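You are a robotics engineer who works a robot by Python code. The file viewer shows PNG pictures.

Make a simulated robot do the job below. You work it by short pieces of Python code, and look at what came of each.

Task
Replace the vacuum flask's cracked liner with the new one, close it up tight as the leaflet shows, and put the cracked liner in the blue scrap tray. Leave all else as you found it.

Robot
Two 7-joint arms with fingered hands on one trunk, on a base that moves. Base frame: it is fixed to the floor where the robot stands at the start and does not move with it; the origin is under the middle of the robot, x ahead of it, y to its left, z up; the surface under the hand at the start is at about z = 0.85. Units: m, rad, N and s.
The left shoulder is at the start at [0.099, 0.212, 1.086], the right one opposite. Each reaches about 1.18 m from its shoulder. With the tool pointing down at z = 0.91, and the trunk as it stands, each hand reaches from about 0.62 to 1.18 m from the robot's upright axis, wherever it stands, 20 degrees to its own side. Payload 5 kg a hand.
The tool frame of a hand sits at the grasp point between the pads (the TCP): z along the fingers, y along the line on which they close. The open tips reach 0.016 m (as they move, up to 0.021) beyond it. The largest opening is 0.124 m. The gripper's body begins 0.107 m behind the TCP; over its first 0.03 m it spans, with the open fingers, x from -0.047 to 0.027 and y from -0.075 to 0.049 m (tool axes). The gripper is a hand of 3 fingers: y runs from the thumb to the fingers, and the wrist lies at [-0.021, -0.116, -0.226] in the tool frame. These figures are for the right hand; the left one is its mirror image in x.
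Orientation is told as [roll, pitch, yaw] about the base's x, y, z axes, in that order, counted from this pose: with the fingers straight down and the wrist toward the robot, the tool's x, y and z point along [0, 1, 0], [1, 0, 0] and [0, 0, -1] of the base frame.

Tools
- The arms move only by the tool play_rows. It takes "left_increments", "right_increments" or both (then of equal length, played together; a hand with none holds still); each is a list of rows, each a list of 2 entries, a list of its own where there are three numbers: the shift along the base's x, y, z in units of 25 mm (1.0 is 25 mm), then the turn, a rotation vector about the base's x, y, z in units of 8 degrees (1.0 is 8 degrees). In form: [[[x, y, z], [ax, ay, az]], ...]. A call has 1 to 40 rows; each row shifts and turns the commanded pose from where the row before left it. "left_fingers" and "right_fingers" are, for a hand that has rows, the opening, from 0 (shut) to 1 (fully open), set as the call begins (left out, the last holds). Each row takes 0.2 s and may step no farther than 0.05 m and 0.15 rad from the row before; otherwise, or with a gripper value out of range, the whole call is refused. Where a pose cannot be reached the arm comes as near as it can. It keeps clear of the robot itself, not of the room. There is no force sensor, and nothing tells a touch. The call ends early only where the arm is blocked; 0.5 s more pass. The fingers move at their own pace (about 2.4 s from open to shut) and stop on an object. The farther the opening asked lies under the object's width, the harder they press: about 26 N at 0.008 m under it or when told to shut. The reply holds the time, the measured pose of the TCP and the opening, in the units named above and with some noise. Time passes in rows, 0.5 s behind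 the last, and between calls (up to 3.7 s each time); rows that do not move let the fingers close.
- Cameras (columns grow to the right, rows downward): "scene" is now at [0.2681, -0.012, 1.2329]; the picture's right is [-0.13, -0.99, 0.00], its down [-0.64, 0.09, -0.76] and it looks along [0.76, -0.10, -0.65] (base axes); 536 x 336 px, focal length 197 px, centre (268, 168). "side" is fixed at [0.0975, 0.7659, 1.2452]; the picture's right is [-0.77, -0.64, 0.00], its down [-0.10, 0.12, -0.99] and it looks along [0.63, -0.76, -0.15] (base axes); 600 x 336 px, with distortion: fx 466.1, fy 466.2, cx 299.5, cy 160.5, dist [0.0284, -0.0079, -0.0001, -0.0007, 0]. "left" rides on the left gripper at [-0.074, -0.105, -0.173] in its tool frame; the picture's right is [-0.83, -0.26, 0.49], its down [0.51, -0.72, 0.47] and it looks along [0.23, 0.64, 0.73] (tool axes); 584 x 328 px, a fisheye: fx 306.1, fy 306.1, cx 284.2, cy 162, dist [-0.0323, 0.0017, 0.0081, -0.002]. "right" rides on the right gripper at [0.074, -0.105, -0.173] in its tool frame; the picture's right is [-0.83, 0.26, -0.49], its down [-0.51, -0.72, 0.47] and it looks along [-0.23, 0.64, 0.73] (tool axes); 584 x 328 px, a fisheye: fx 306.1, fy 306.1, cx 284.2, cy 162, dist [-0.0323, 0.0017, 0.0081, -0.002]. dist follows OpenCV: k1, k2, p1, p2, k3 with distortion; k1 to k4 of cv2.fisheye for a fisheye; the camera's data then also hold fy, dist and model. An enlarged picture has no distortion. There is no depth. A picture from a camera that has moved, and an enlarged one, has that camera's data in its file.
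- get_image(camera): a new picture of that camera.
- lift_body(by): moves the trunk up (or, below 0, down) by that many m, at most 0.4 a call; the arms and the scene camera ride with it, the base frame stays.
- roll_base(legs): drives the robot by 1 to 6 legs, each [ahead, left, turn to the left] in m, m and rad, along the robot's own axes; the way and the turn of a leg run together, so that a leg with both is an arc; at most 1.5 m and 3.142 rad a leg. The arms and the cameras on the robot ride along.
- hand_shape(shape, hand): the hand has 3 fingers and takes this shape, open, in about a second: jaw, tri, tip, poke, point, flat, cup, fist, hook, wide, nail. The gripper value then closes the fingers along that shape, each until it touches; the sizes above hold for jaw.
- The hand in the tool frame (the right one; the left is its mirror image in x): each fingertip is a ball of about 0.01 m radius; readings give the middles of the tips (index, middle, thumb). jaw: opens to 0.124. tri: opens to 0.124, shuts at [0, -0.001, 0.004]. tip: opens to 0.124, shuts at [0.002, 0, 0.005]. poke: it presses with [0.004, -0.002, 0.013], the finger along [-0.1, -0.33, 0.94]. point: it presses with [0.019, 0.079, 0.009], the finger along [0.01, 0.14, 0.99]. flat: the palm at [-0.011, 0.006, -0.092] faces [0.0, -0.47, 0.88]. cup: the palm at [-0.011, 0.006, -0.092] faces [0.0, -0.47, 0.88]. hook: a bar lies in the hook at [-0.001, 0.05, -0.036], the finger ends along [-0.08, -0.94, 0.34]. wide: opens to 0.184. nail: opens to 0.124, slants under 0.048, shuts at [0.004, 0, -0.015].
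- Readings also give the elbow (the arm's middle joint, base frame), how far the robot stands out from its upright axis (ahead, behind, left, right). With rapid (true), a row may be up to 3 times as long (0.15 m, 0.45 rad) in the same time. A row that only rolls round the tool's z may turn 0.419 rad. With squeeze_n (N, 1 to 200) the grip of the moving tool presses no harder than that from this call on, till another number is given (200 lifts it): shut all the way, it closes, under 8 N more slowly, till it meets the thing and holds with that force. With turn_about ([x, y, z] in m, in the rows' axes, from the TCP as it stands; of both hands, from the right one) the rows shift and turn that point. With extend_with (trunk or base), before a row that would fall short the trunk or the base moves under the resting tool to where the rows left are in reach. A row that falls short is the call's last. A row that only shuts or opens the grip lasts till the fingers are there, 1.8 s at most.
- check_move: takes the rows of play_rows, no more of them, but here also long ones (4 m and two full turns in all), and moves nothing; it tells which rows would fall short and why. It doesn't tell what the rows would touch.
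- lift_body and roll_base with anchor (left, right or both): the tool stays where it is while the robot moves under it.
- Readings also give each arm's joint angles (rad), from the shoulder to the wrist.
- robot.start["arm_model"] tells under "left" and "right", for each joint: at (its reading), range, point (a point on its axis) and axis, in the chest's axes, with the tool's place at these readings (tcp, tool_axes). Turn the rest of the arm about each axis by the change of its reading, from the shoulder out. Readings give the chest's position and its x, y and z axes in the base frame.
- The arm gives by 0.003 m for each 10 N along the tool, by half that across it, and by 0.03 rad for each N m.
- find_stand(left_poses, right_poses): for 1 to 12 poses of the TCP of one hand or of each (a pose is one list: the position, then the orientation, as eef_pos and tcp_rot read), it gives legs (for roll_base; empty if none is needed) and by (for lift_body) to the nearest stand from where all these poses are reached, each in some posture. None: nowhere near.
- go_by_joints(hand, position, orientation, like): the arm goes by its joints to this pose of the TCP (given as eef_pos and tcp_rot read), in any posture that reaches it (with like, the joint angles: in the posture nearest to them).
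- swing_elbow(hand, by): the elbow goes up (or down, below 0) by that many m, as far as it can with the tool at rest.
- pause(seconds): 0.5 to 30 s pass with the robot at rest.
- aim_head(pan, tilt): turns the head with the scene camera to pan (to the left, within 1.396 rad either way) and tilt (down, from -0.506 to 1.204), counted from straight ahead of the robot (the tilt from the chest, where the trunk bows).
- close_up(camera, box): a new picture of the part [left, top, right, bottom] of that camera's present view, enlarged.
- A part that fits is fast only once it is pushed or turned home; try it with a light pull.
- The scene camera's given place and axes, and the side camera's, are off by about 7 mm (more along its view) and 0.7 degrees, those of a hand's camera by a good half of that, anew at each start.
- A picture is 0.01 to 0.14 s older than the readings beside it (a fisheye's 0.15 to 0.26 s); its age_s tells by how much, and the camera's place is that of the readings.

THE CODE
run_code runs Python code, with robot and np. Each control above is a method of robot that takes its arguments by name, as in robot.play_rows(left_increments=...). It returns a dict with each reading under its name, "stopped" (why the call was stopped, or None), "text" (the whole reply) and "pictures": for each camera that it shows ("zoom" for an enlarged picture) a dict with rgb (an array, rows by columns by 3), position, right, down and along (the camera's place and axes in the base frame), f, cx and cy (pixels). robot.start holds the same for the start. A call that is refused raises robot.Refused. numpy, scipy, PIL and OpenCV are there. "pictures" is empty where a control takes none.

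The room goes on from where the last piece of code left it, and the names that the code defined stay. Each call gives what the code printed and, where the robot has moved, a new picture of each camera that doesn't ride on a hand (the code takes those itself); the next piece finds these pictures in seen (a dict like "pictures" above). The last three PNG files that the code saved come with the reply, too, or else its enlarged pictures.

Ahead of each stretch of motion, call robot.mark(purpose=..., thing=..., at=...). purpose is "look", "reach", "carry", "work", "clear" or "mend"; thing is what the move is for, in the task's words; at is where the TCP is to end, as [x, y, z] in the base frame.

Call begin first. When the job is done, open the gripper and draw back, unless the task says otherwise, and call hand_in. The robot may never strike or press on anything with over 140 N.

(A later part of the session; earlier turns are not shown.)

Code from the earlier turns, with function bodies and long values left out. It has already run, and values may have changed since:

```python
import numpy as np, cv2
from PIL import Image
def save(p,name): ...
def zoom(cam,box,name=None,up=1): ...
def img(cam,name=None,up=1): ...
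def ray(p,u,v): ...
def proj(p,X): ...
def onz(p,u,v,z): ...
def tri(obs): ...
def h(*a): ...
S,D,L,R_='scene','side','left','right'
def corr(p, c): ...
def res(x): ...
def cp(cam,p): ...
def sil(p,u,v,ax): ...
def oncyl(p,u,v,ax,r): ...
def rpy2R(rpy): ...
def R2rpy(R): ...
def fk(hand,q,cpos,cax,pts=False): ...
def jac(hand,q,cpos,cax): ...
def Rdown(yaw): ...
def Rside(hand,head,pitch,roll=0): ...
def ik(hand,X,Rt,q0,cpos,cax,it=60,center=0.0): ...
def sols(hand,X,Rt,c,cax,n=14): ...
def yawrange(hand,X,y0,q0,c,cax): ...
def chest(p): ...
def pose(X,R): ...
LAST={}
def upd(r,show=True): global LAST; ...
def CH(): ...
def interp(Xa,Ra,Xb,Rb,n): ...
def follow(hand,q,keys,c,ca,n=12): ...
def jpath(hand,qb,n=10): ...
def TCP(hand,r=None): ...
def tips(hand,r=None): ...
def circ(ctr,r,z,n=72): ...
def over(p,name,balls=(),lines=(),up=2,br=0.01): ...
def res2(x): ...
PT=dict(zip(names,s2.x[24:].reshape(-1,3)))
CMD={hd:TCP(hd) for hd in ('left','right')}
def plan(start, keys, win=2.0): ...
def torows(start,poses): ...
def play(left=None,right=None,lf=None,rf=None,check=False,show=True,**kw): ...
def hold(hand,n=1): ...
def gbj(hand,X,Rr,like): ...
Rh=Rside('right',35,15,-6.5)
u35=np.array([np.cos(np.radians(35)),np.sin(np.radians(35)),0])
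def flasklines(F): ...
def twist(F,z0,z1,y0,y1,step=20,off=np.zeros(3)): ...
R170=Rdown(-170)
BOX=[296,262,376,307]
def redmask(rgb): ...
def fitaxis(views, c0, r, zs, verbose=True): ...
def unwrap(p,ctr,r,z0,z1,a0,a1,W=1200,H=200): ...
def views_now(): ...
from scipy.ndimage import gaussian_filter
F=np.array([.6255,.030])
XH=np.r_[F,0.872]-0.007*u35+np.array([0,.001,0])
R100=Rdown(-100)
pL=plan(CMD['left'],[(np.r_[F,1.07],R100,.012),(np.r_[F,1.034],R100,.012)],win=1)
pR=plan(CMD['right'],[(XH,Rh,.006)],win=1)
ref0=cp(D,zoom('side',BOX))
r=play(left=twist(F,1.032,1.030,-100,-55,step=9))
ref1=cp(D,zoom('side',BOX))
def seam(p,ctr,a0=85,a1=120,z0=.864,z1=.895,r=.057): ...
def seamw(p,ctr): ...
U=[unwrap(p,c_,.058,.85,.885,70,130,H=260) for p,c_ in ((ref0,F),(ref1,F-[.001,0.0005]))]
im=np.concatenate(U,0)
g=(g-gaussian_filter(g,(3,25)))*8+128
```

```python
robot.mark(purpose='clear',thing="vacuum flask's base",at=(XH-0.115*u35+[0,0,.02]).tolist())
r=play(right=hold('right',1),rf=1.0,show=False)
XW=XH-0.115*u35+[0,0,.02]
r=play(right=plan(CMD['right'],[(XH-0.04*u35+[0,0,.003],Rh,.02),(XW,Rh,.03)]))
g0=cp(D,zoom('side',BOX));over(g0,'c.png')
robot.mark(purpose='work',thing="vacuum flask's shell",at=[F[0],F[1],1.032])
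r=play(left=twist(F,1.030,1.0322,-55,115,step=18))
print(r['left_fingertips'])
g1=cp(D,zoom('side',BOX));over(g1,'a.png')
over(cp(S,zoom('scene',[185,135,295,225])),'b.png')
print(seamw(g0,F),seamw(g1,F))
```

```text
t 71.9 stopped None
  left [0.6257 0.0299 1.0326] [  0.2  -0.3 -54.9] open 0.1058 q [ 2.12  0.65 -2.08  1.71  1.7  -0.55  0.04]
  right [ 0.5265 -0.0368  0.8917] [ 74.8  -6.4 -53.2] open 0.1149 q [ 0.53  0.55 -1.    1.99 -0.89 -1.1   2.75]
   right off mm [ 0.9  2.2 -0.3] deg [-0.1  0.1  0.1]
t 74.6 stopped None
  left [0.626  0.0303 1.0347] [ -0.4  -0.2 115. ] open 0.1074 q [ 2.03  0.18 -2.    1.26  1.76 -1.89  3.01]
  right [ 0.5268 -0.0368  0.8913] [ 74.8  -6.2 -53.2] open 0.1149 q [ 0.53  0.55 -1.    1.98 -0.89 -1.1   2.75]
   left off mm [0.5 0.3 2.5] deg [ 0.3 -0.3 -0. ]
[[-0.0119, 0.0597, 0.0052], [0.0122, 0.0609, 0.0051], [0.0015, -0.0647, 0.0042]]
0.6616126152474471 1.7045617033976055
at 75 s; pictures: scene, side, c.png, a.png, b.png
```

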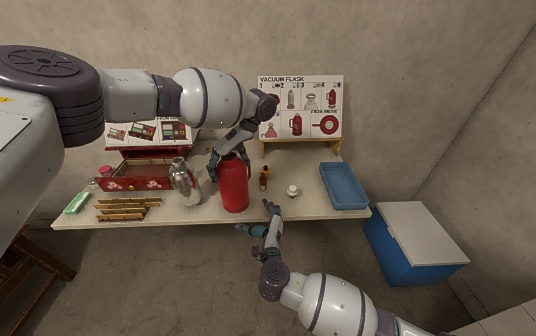

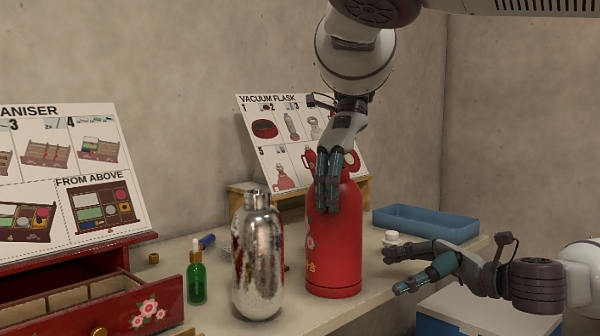

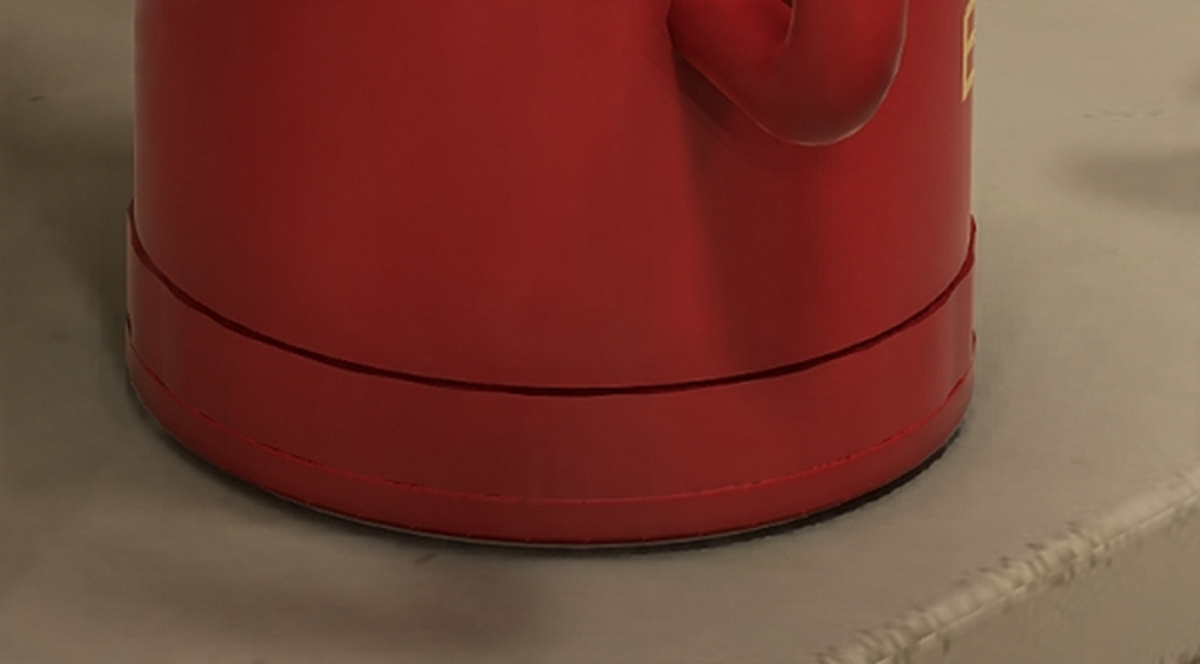

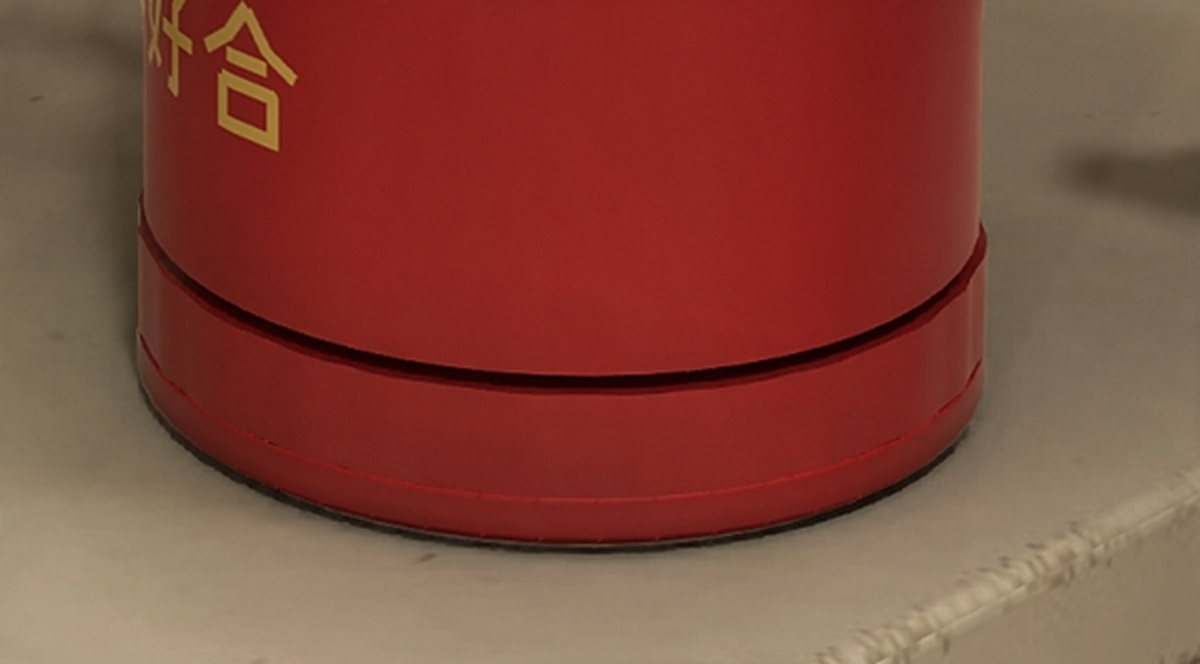

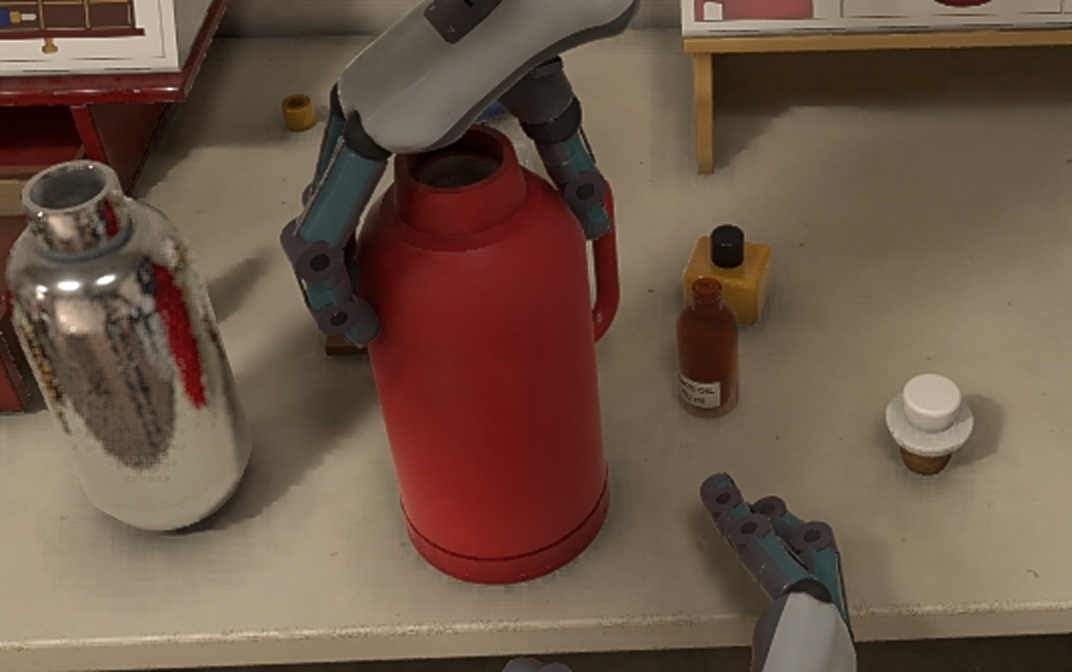

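```python
R115=Rdown(115)
r=play(left=[(np.r_[F,z],R115) for z in (1.036,1.0405)])
g2=cp(D,zoom('side',BOX));over(g2,'a.png');print(seamw(g2,F))
```

```text
t 78.0 stopped None
  left [0.626  0.0314 1.0404] [  0.    0.1 115.1] open 0.1061 q [ 2.03  0.19 -1.99  1.26  1.77 -1.89  3.  ]
  right [ 0.528  -0.0358  0.8911] [ 74.8  -6.2 -53.2] open 0.1149 q [ 0.53  0.55 -1.    1.98 -0.89 -1.1   2.75]
   left off mm [ 0.5  1.4 -0.1] deg [-0.1 -0.   0.1]
-4.0346218169782615
at 78 s; pictures: scene, side, a.png
```

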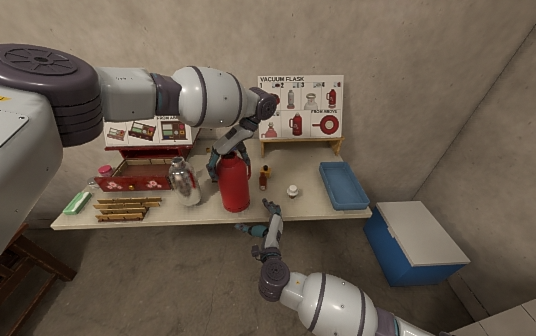

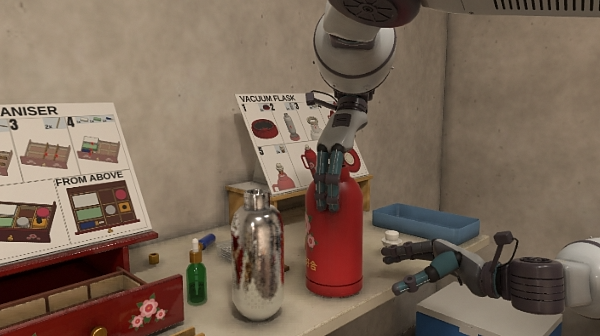

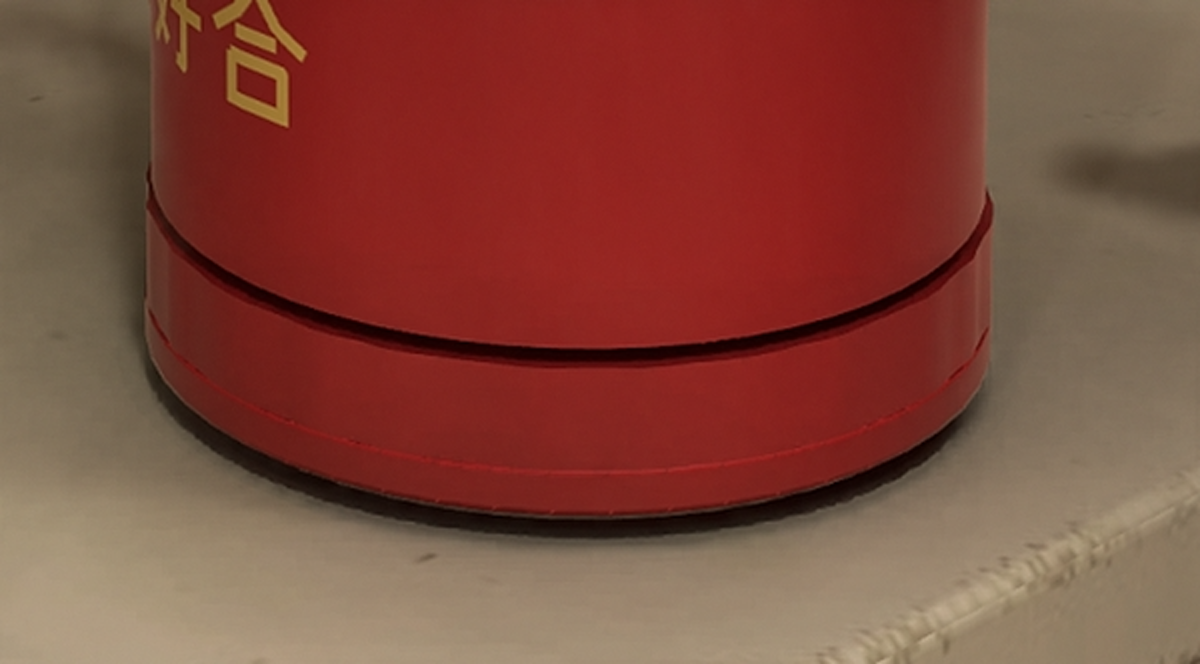

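```python
robot.mark(purpose='work',thing="vacuum flask's shell",at=[F[0],F[1],1.037])
r=play(left=[(np.r_[F,z],R115) for z in (1.037,1.0345)],show=False)
r=play(left=hold('left',1),lf=1.0,show=False)
def windback(F,z0,y0,z1,y1,up=.022,step=22):
    P=twist(F,z0,z1,y0,y1,step=step); n=len(P)
    zt=max(z0,z1)+up
    return [(np.r_[F,z0+up*.6],Rdown(y0))]+[(np.r_[F,zt],Rr) for X,Rr in P]+[(np.r_[F,z1+up*.4],Rdown(y1)),(np.r_[F,z1],Rdown(y1))]
def views_now(dz=0):
    return [(cp(D,zoom('side',[270,235,410,313])),(1,-1),np.linspace(.88,.895,6)+dz),(cp(S,zoom('scene',[185,150,285,225])),(1,-1),np.linspace(.885,.91,6)+dz)]
F2=fitaxis(views_now(),F,.057,None)
```

```text
axis [0.6258 0.0252] edge residuals mm [np.float64(-0.9), np.float64(-0.7), np.float64(-0.9), np.float64(-1.1)]
at 84 s; pictures: scene, side, 137_zoom.png, 138_zoom.png
```

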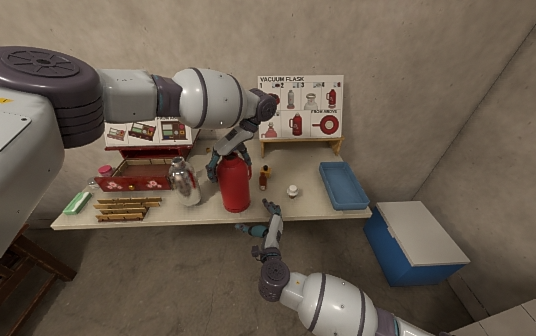

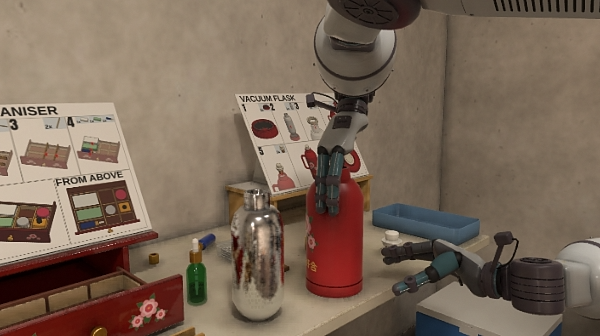

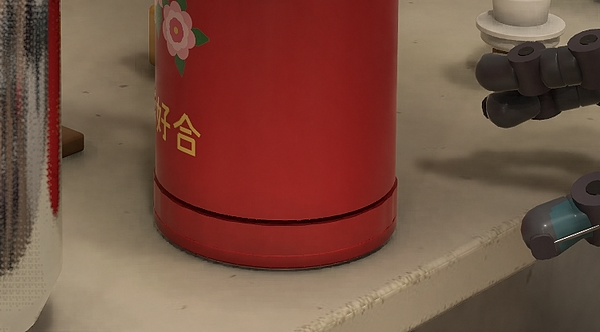

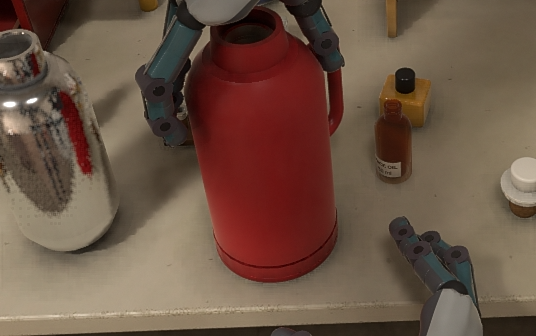

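```python
V=views_now();print(V[1][0]['position'],V[1][0]['along'],LAST['chest position'])
pr=cp(R_,img('right'))
V3=V+[(pr,(1,-1),np.linspace(.885,.93,6))]
F2=fitaxis(V3,F,.0562,None); fitaxis([V3[0],V3[2]],F,.0562,None)
over(pr,'a.png',lines=flasklines(F2)[:2]+[circ(F2,.0565,1.04),circ(F2,.0565,.95)])
over(cp(S,zoom('scene',[185,135,295,225])),'b.png',lines=flasklines(F2)[:2]+[circ(F2,.028,1.0974),circ(PT['gold'],.009,PT['gold'][2]),circ(PT['oil'],.007,PT['oil'][2]),circ(PT['liner'],.0215,PT['liner'][2])])
```

```text
[ 0.0619 -0.0302  1.5035] [ 0.7592 -0.1038 -0.6425] [-0.0949, -0.0148, 1.3357]
axis [0.6249 0.026 ] edge residuals mm [np.float64(-0.1), np.float64(-0.1), np.float64(-1.1), np.float64(0.4), np.float64(0.4), np.float64(-1.0)]
axis [0.6245 0.0266] edge residuals mm [np.float64(-0.3), np.float64(-0.1), np.float64(-0.3), np.float64(-0.4)]
at 87 s; pictures: a.png, b.png
```

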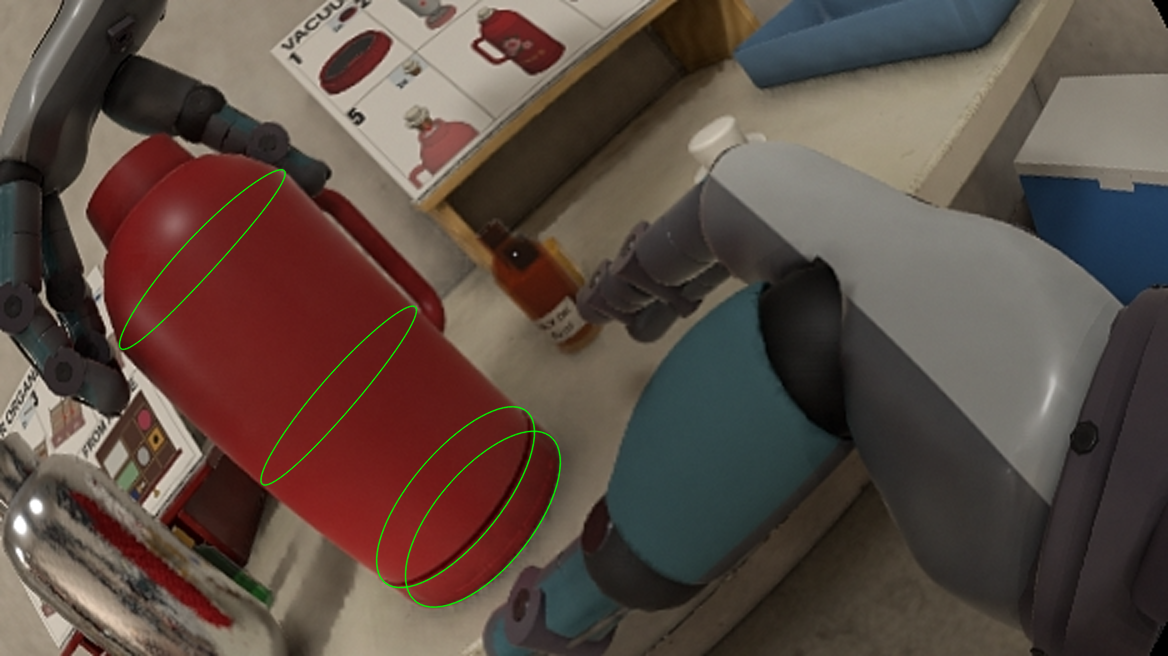

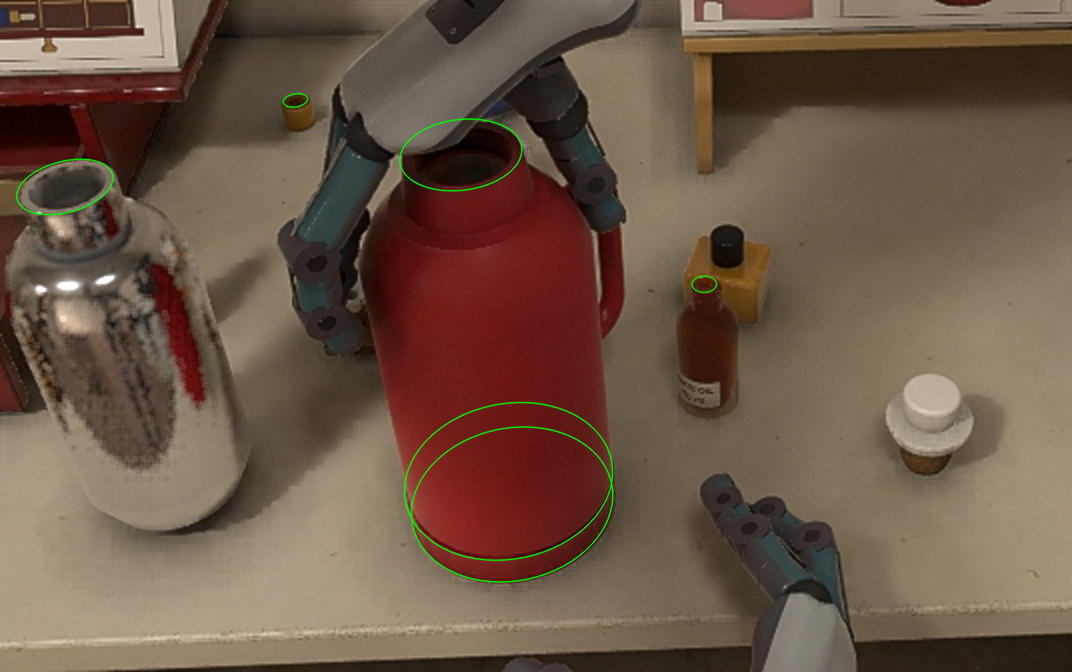

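```python
F=np.array([.6245,.0267])
p=windback(F,1.0345,115,1.035,-170)
play(left=p+twist(F,1.034,1.037,-170,115),check=True)
r=play(left=p)
r=play(left=[(np.r_[F,1.0345],R170)]*3,lf=0.0,show=False); print(r['left_opening'],r['left_fingertips'])
r=play(left=twist(F,1.033,1.0362,-170,110,step=20))
g3=cp(D,zoom('side',BOX));over(g3,'a.png')
over(cp(S,zoom('scene',[185,135,295,225])),'b.png')
```

```text
33 rows: every row is in reach
left fingertips at the last pose, as now bent (base frame): [[0.605, 0.096, 1.033], [0.583, 0.087, 1.032], [0.655, -0.039, 1.035]]
Traceback (most recent call last):
  File "code47", line 5, in <module>
    r=play(left=p)
  File "code24", line 35, in play
    r=robot.play_rows(**a,**kw); upd(r,show and (i+40>=n or r['stopped'] is not None))
Refused: row 2 steps farther than a row can; nothing moved
at 89 s; pictures: scene, side
```

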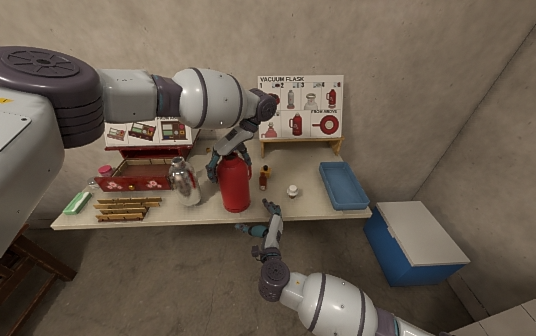

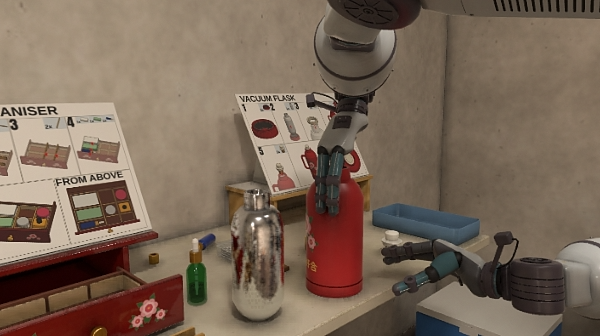

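```python
def windback(F,z0,y0,z1,y1,up=.022,step=22):
    zt=max(z0,z1)+up; s_=np.sign(y1-y0)
    P=twist(F,zt,zt,y0+7*s_,y1-7*s_,step=step)
    return [(np.r_[F,z0+up*.55],Rdown(y0)),(np.r_[F,zt],Rdown(y0+7*s_))]+P+[(np.r_[F,z1+up*.45],Rdown(y1)),(np.r_[F,z1],Rdown(y1))]
p=windback(F,1.0345,115,1.035,-170)
r=play(left=p)
r=play(left=[(np.r_[F,1.0345],R170)]*3,lf=0.0,show=False); print(r['left_opening'],r['left_fingertips'])
r=play(left=twist(F,1.033,1.0362,-170,110,step=20))
g3=cp(D,zoom('side',BOX));over(g3,'a.png')
over(cp(S,zoom('scene',[185,135,295,225])),'b.png')
```

```text
t 95.4 stopped None
  left [0.6244 0.0272 1.034 ] [   0.2    0.1 -169.8] open 0.1169 q [ 1.85  0.28 -1.7   1.03  2.14 -1.83 -2.19]
  right [ 0.5278 -0.037   0.8923] [ 74.8  -6.2 -53.2] open 0.1149 q [ 0.53  0.55 -1.    1.98 -0.89 -1.1   2.75]
   left off mm [-0.1  0.5 -1. ] deg [-0.1 -0.1  0.2]
0.1075 [[-0.0129, 0.0626, 0.0045], [0.0117, 0.0643, 0.0043], [-0.0005, -0.0623, 0.0046]]
t 100.7 stopped None
  left [0.625  0.0252 1.0364] [  0.1   0.4 109.9] open 0.1067 q [ 2.04  0.18 -2.01  1.3   1.74 -1.86  2.94]
  right [ 0.5273 -0.0371  0.8917] [ 74.8  -6.2 -53.2] open 0.1149 q [ 0.53  0.55 -1.    1.98 -0.89 -1.1   2.75]
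   left off mm [ 0.5 -1.5  0.2] deg [-0.4 -0.1 -0.1]
at 101 s; pictures: scene, side, a.png, b.png
```

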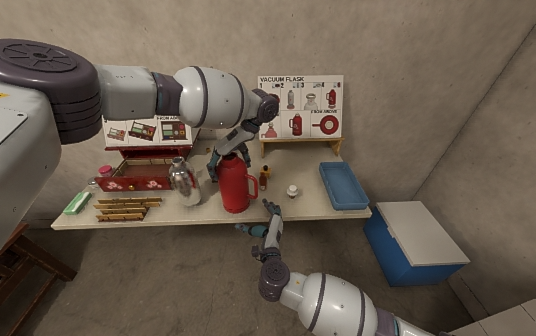

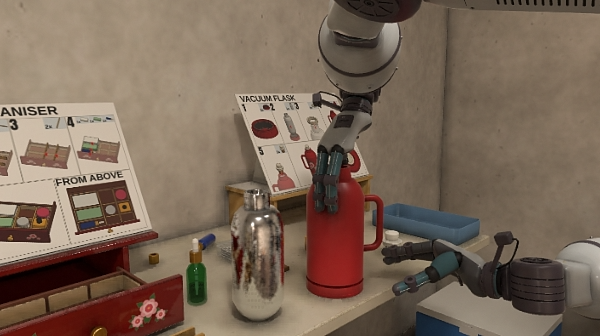

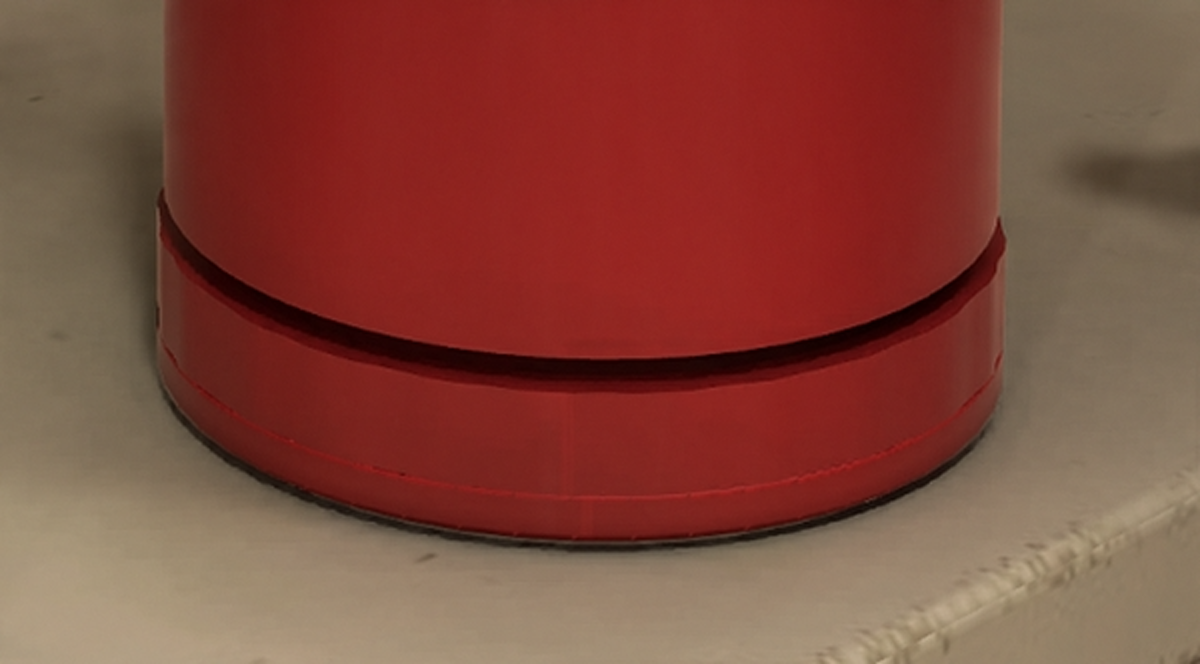

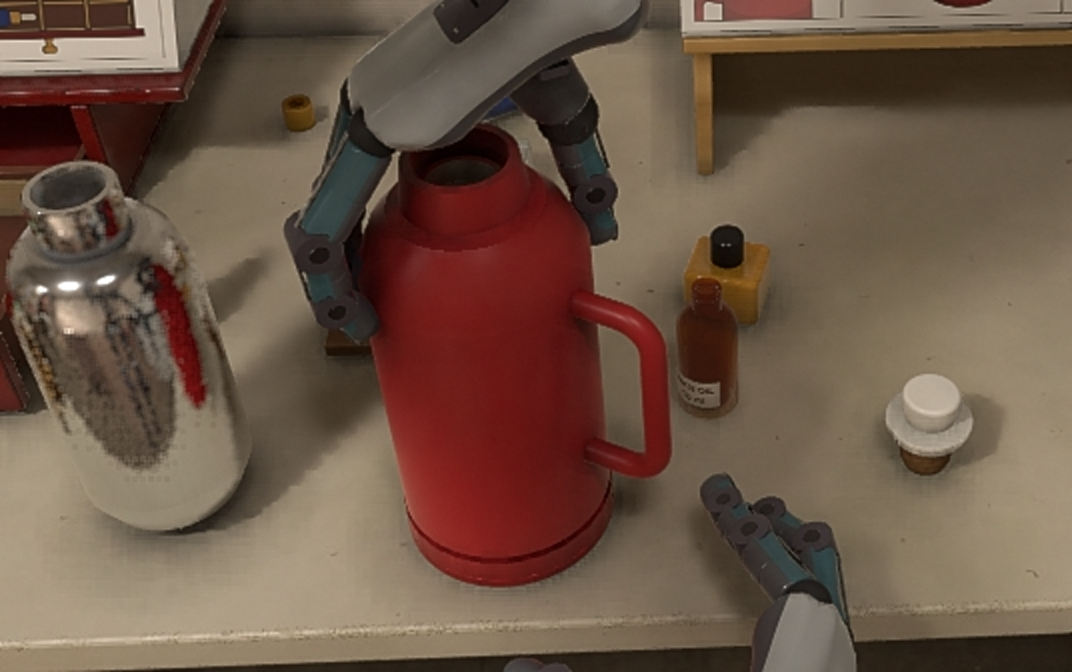

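```python
R110=Rdown(110)
r=play(left=[(np.r_[F,z],R110) for z in (1.039,1.043)])
g4=cp(D,zoom('side',BOX));over(g4,'a.png')
```

```text
t 104.2 stopped None
  left [0.6243 0.026  1.0399] [  0.1   0.2 109.8] open 0.1043 q [ 2.05  0.19 -2.01  1.3   1.74 -1.87  2.94]
  right [ 0.528  -0.0372  0.8922] [ 74.8  -6.2 -53.2] open 0.1149 q [ 0.53  0.55 -1.    1.98 -0.89 -1.1   2.75]
   left off mm [-0.2 -0.7 -3.1] deg [-0.2 -0.  -0.2]
at 104 s; pictures: scene, side, a.png
```

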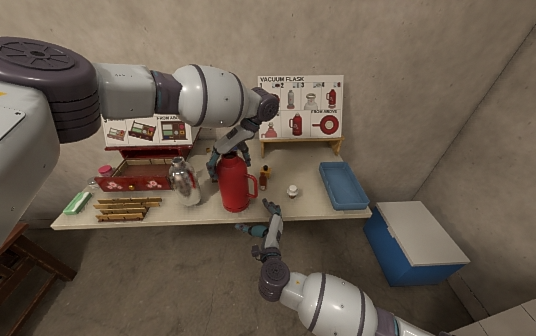

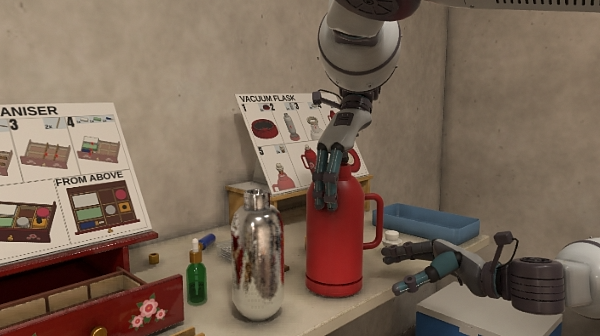

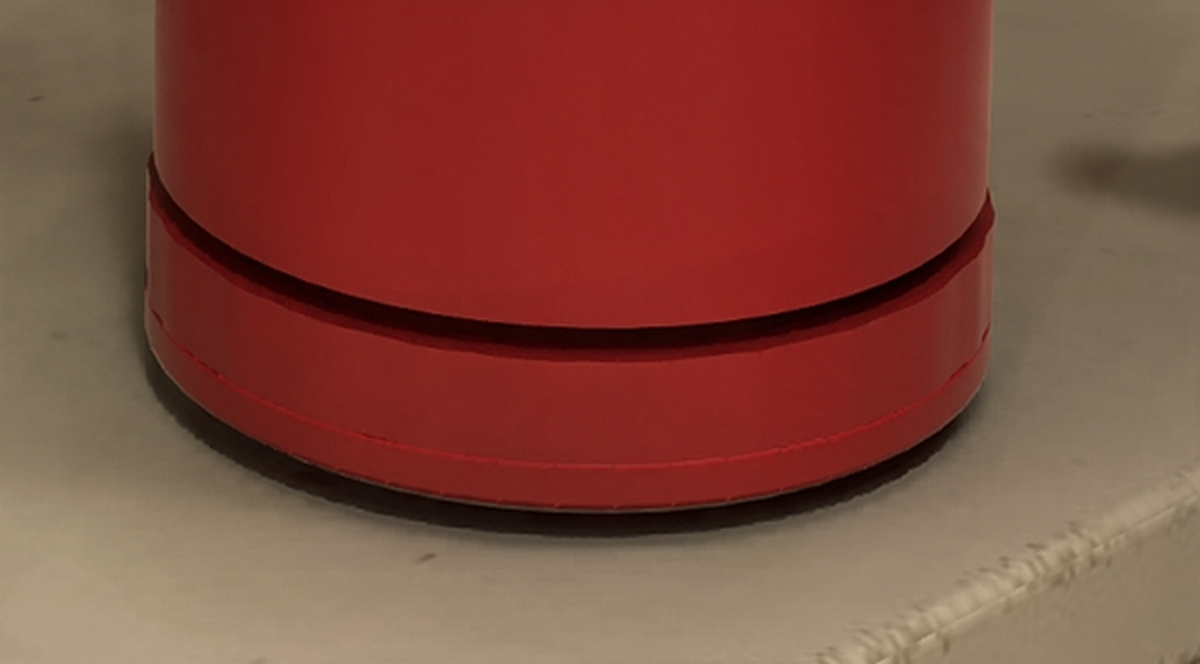

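```python
robot.mark(purpose='work',thing="vacuum flask's shell",at=[F[0],F[1],1.04])
r=play(left=[(np.r_[F,z],R110) for z in (1.039,1.036)],show=False)
r=play(left=hold('left',1),lf=1.0,show=False)
def axis_now(F,dz=0):
    return fitaxis([(cp(D,zoom('side',[270,235,410,313])),(1,-1),np.linspace(.885,.895,6)+dz),(cp(R_,img('right')),(1,-1),np.linspace(.885,.905,6)+dz)],F,.056,None)
F2=axis_now(F)
if np.linalg.norm(F2-F)<.006:
    F=F2
    r=play(left=windback(F,1.036,110,1.038,-170),show=False)
    r=play(left=[(np.r_[F,1.0375],R170)]*3,lf=0.0,show=False); print(r['left_opening'],r['left_fingertips'])
    r=play(left=twist(F,1.0355,1.038,-170,100,step=20))
g3=cp(D,zoom('side',BOX));over(g3,'a.png')
over(cp(S,zoom('scene',[185,135,295,225])),'b.png')
```

```text
axis [0.6235 0.0279] edge residuals mm [np.float64(0.3), np.float64(0.3), np.float64(-0.3), np.float64(-0.1)]
0.1104 [[-0.0132, 0.0621, 0.0055], [0.0118, 0.0624, 0.0057], [0.0001, -0.0651, 0.004]]
t 116.2 stopped None
  left [0.6238 0.0256 1.0413] [ -0.2   0.3 100.1] open 0.1096 q [ 2.04  0.22 -1.97  1.38  1.62 -1.86  2.83]
  right [ 0.5271 -0.0382  0.8902] [ 74.8  -6.2 -53.2] open 0.1149 q [ 0.53  0.55 -1.    1.98 -0.89 -1.1   2.75]
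   left off mm [ 0.3 -2.3  3.3] deg [-0.3 -0.2  0.1]
at 117 s; pictures: scene, side, a.png, b.png
```

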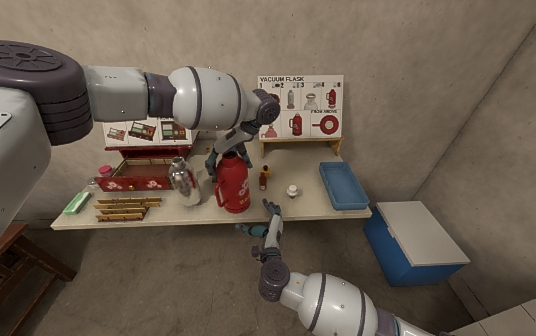

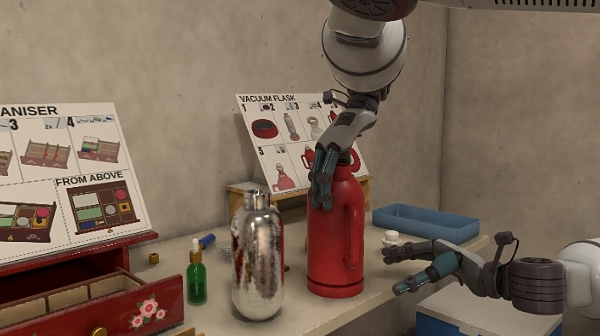

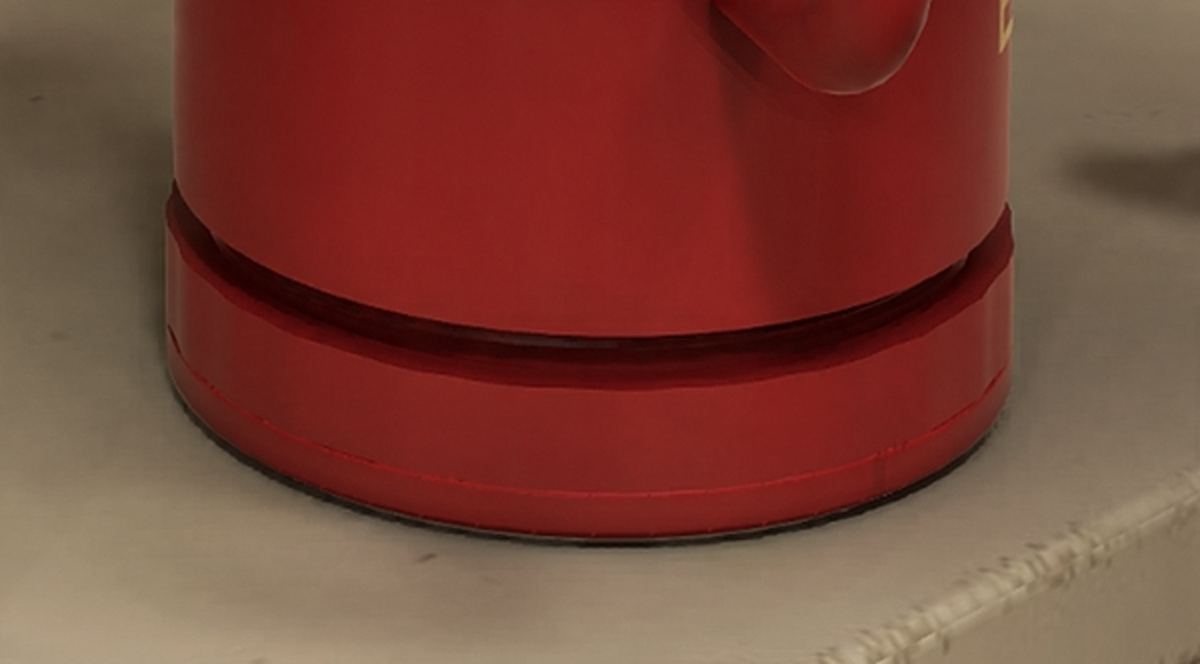

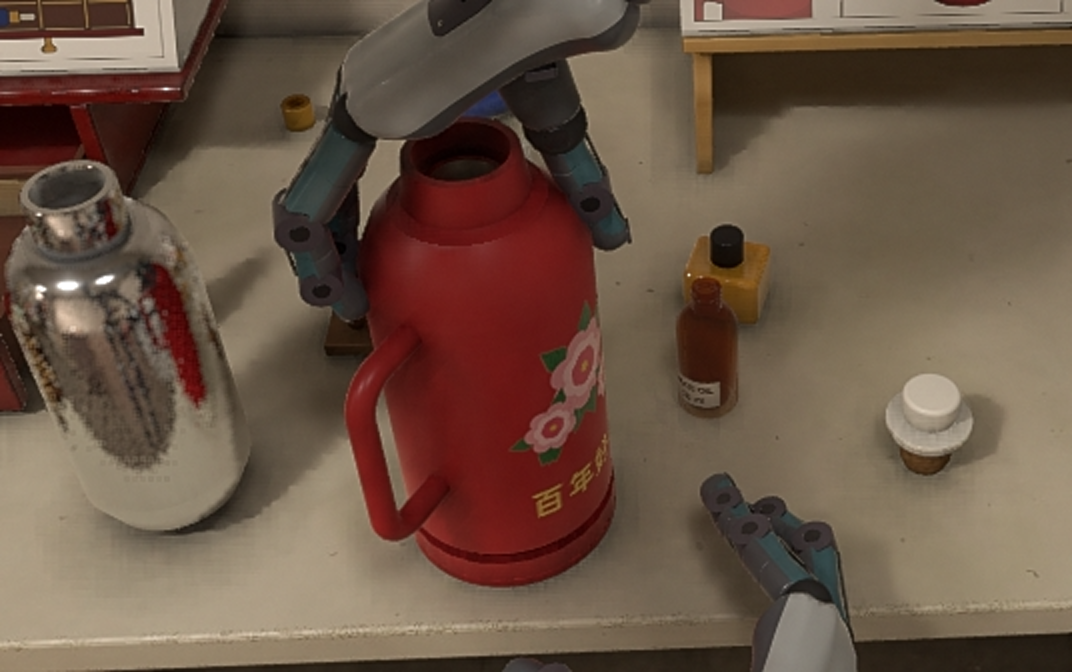

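```python
R100p=Rdown(100)
r=play(left=[(np.r_[F,z],R100p) for z in (1.042,1.0465)])
g4=cp(D,zoom('side',BOX));over(g4,'a.png')
```

```text
t 119.8 stopped None
  left [0.6237 0.0273 1.0435] [ -0.1   0.  100.1] open 0.107 q [ 2.04  0.22 -1.97  1.38  1.63 -1.87  2.83]
  right [ 0.5279 -0.0378  0.8919] [ 74.8  -6.2 -53.2] open 0.1149 q [ 0.53  0.55 -0.99  1.98 -0.89 -1.1   2.75]
   left off mm [ 0.2 -0.6 -3. ] deg [ 0.  -0.1  0.1]
at 120 s; pictures: scene, side, a.png
```

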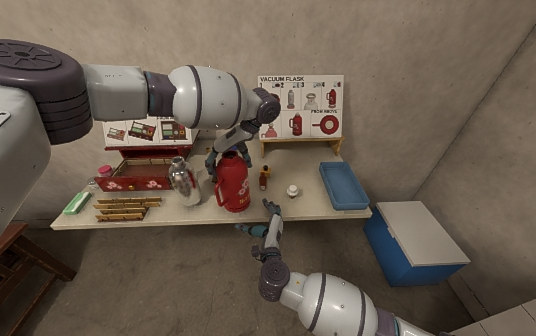

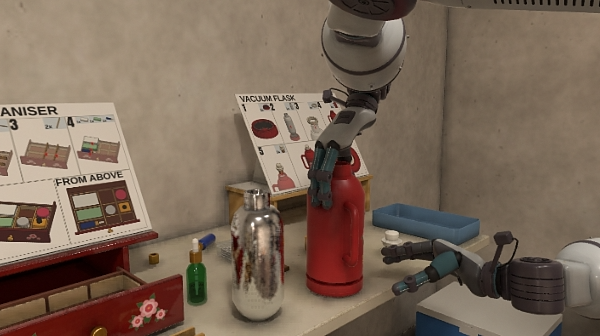

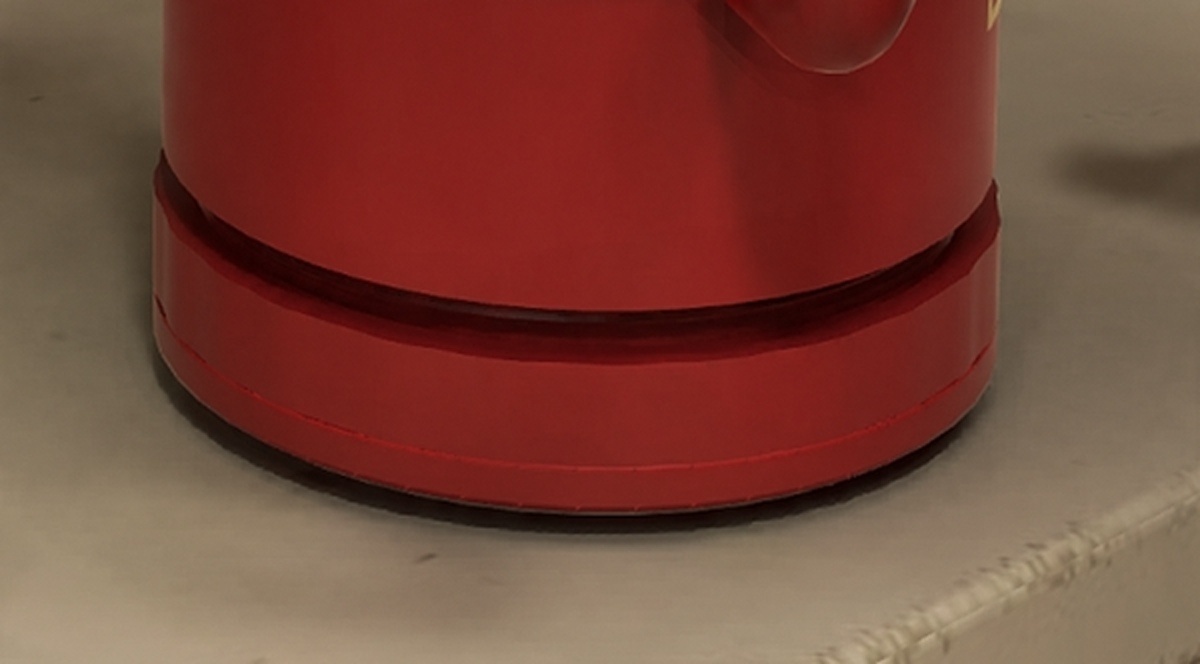

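```python
robot.mark(purpose='work',thing="vacuum flask's shell",at=[F[0],F[1],1.042])
r=play(left=[(np.r_[F,z],R100p) for z in (1.0425,1.0395)],show=False)
r=play(left=hold('left',1),lf=1.0,show=False)
F2=axis_now(F,.004)
if np.linalg.norm(F2-F)<.006:
    F=F2
    r=play(left=windback(F,1.0395,100,1.0405,-170),show=False)
    r=play(left=[(np.r_[F,1.040],R170)]*3,lf=0.0,show=False); print(r['left_opening'],r['left_fingertips'])
    r=play(left=twist(F,1.0385,1.041,-170,100,step=20))
g3=cp(D,zoom('side',BOX));over(g3,'a.png')
over(cp(S,zoom('scene',[185,135,295,225])),'b.png')
```

```text
axis [0.6246 0.0264] edge residuals mm [np.float64(0.3), np.float64(0.2), np.float64(0.1), np.float64(0.3)]
0.109 [[-0.0117, 0.0656, 0.0064], [0.0126, 0.0628, 0.0046], [-0.0001, -0.0628, 0.0037]]
t 135.7 stopped None
  left [0.6232 0.0264 1.0425] [ -0.2   0.1 100.4] open 0.1071 q [ 2.06  0.21 -2.    1.37  1.65 -1.85  2.84]
  right [ 0.5286 -0.0363  0.891 ] [ 74.8  -6.2 -53.2] open 0.1149 q [ 0.54  0.55 -1.    1.98 -0.89 -1.1   2.76]
   left off mm [-1.4  0.   1.5] deg [-0.1 -0.2  0.4]
at 136 s; pictures: scene, side, a.png, b.png
```

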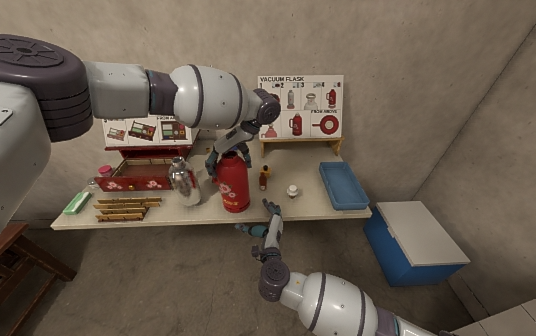

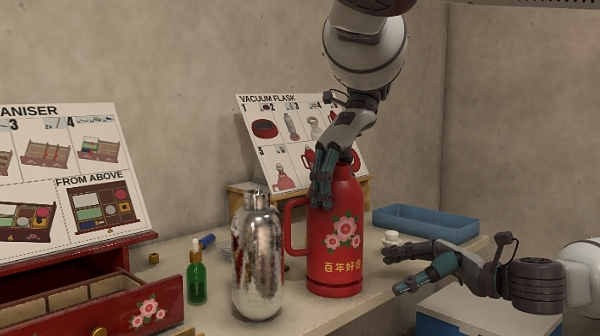

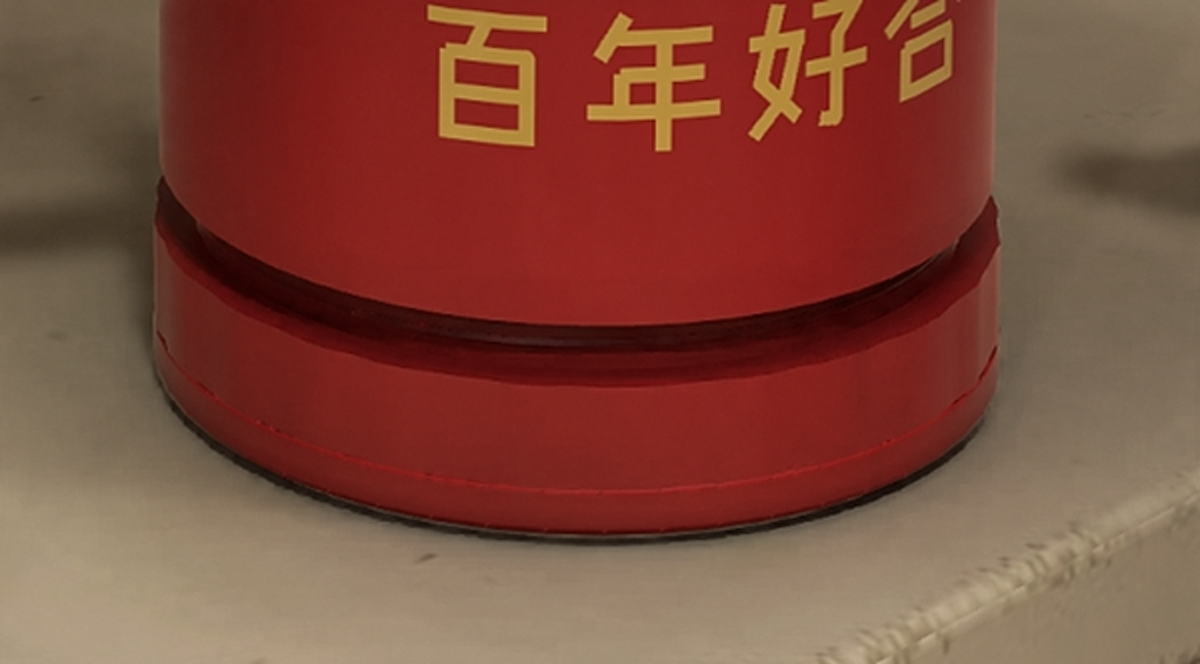

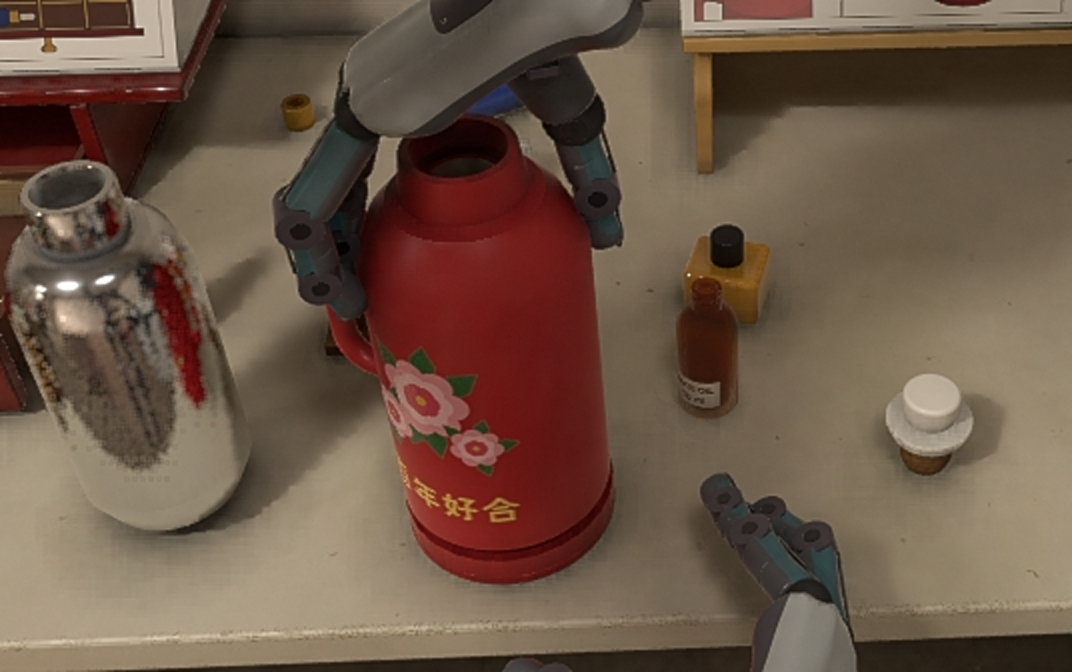

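```python
robot.mark(purpose='carry',thing="vacuum flask's shell",at=[.78,-.24,1.012])
r=play(left=[(np.r_[F,z],R100p) for z in (1.044,1.049,1.055)])
g4=cp(D,zoom('side',BOX));over(g4,'a.png')
```

```text
t 137.6 stopped None
  left [0.6253 0.0253 1.0558] [ -0.1   0.  100.3] open 0.1083 q [ 2.07  0.21 -1.99  1.37  1.65 -1.87  2.83]
  right [ 0.5268 -0.0381  0.8905] [ 74.8  -6.2 -53.2] open 0.1149 q [ 0.54  0.55 -1.    1.98 -0.89 -1.1   2.76]
   left off mm [ 0.7 -1.1  0.8] deg [ 0.  -0.1  0.3]
at 138 s; pictures: scene, side, a.png
```

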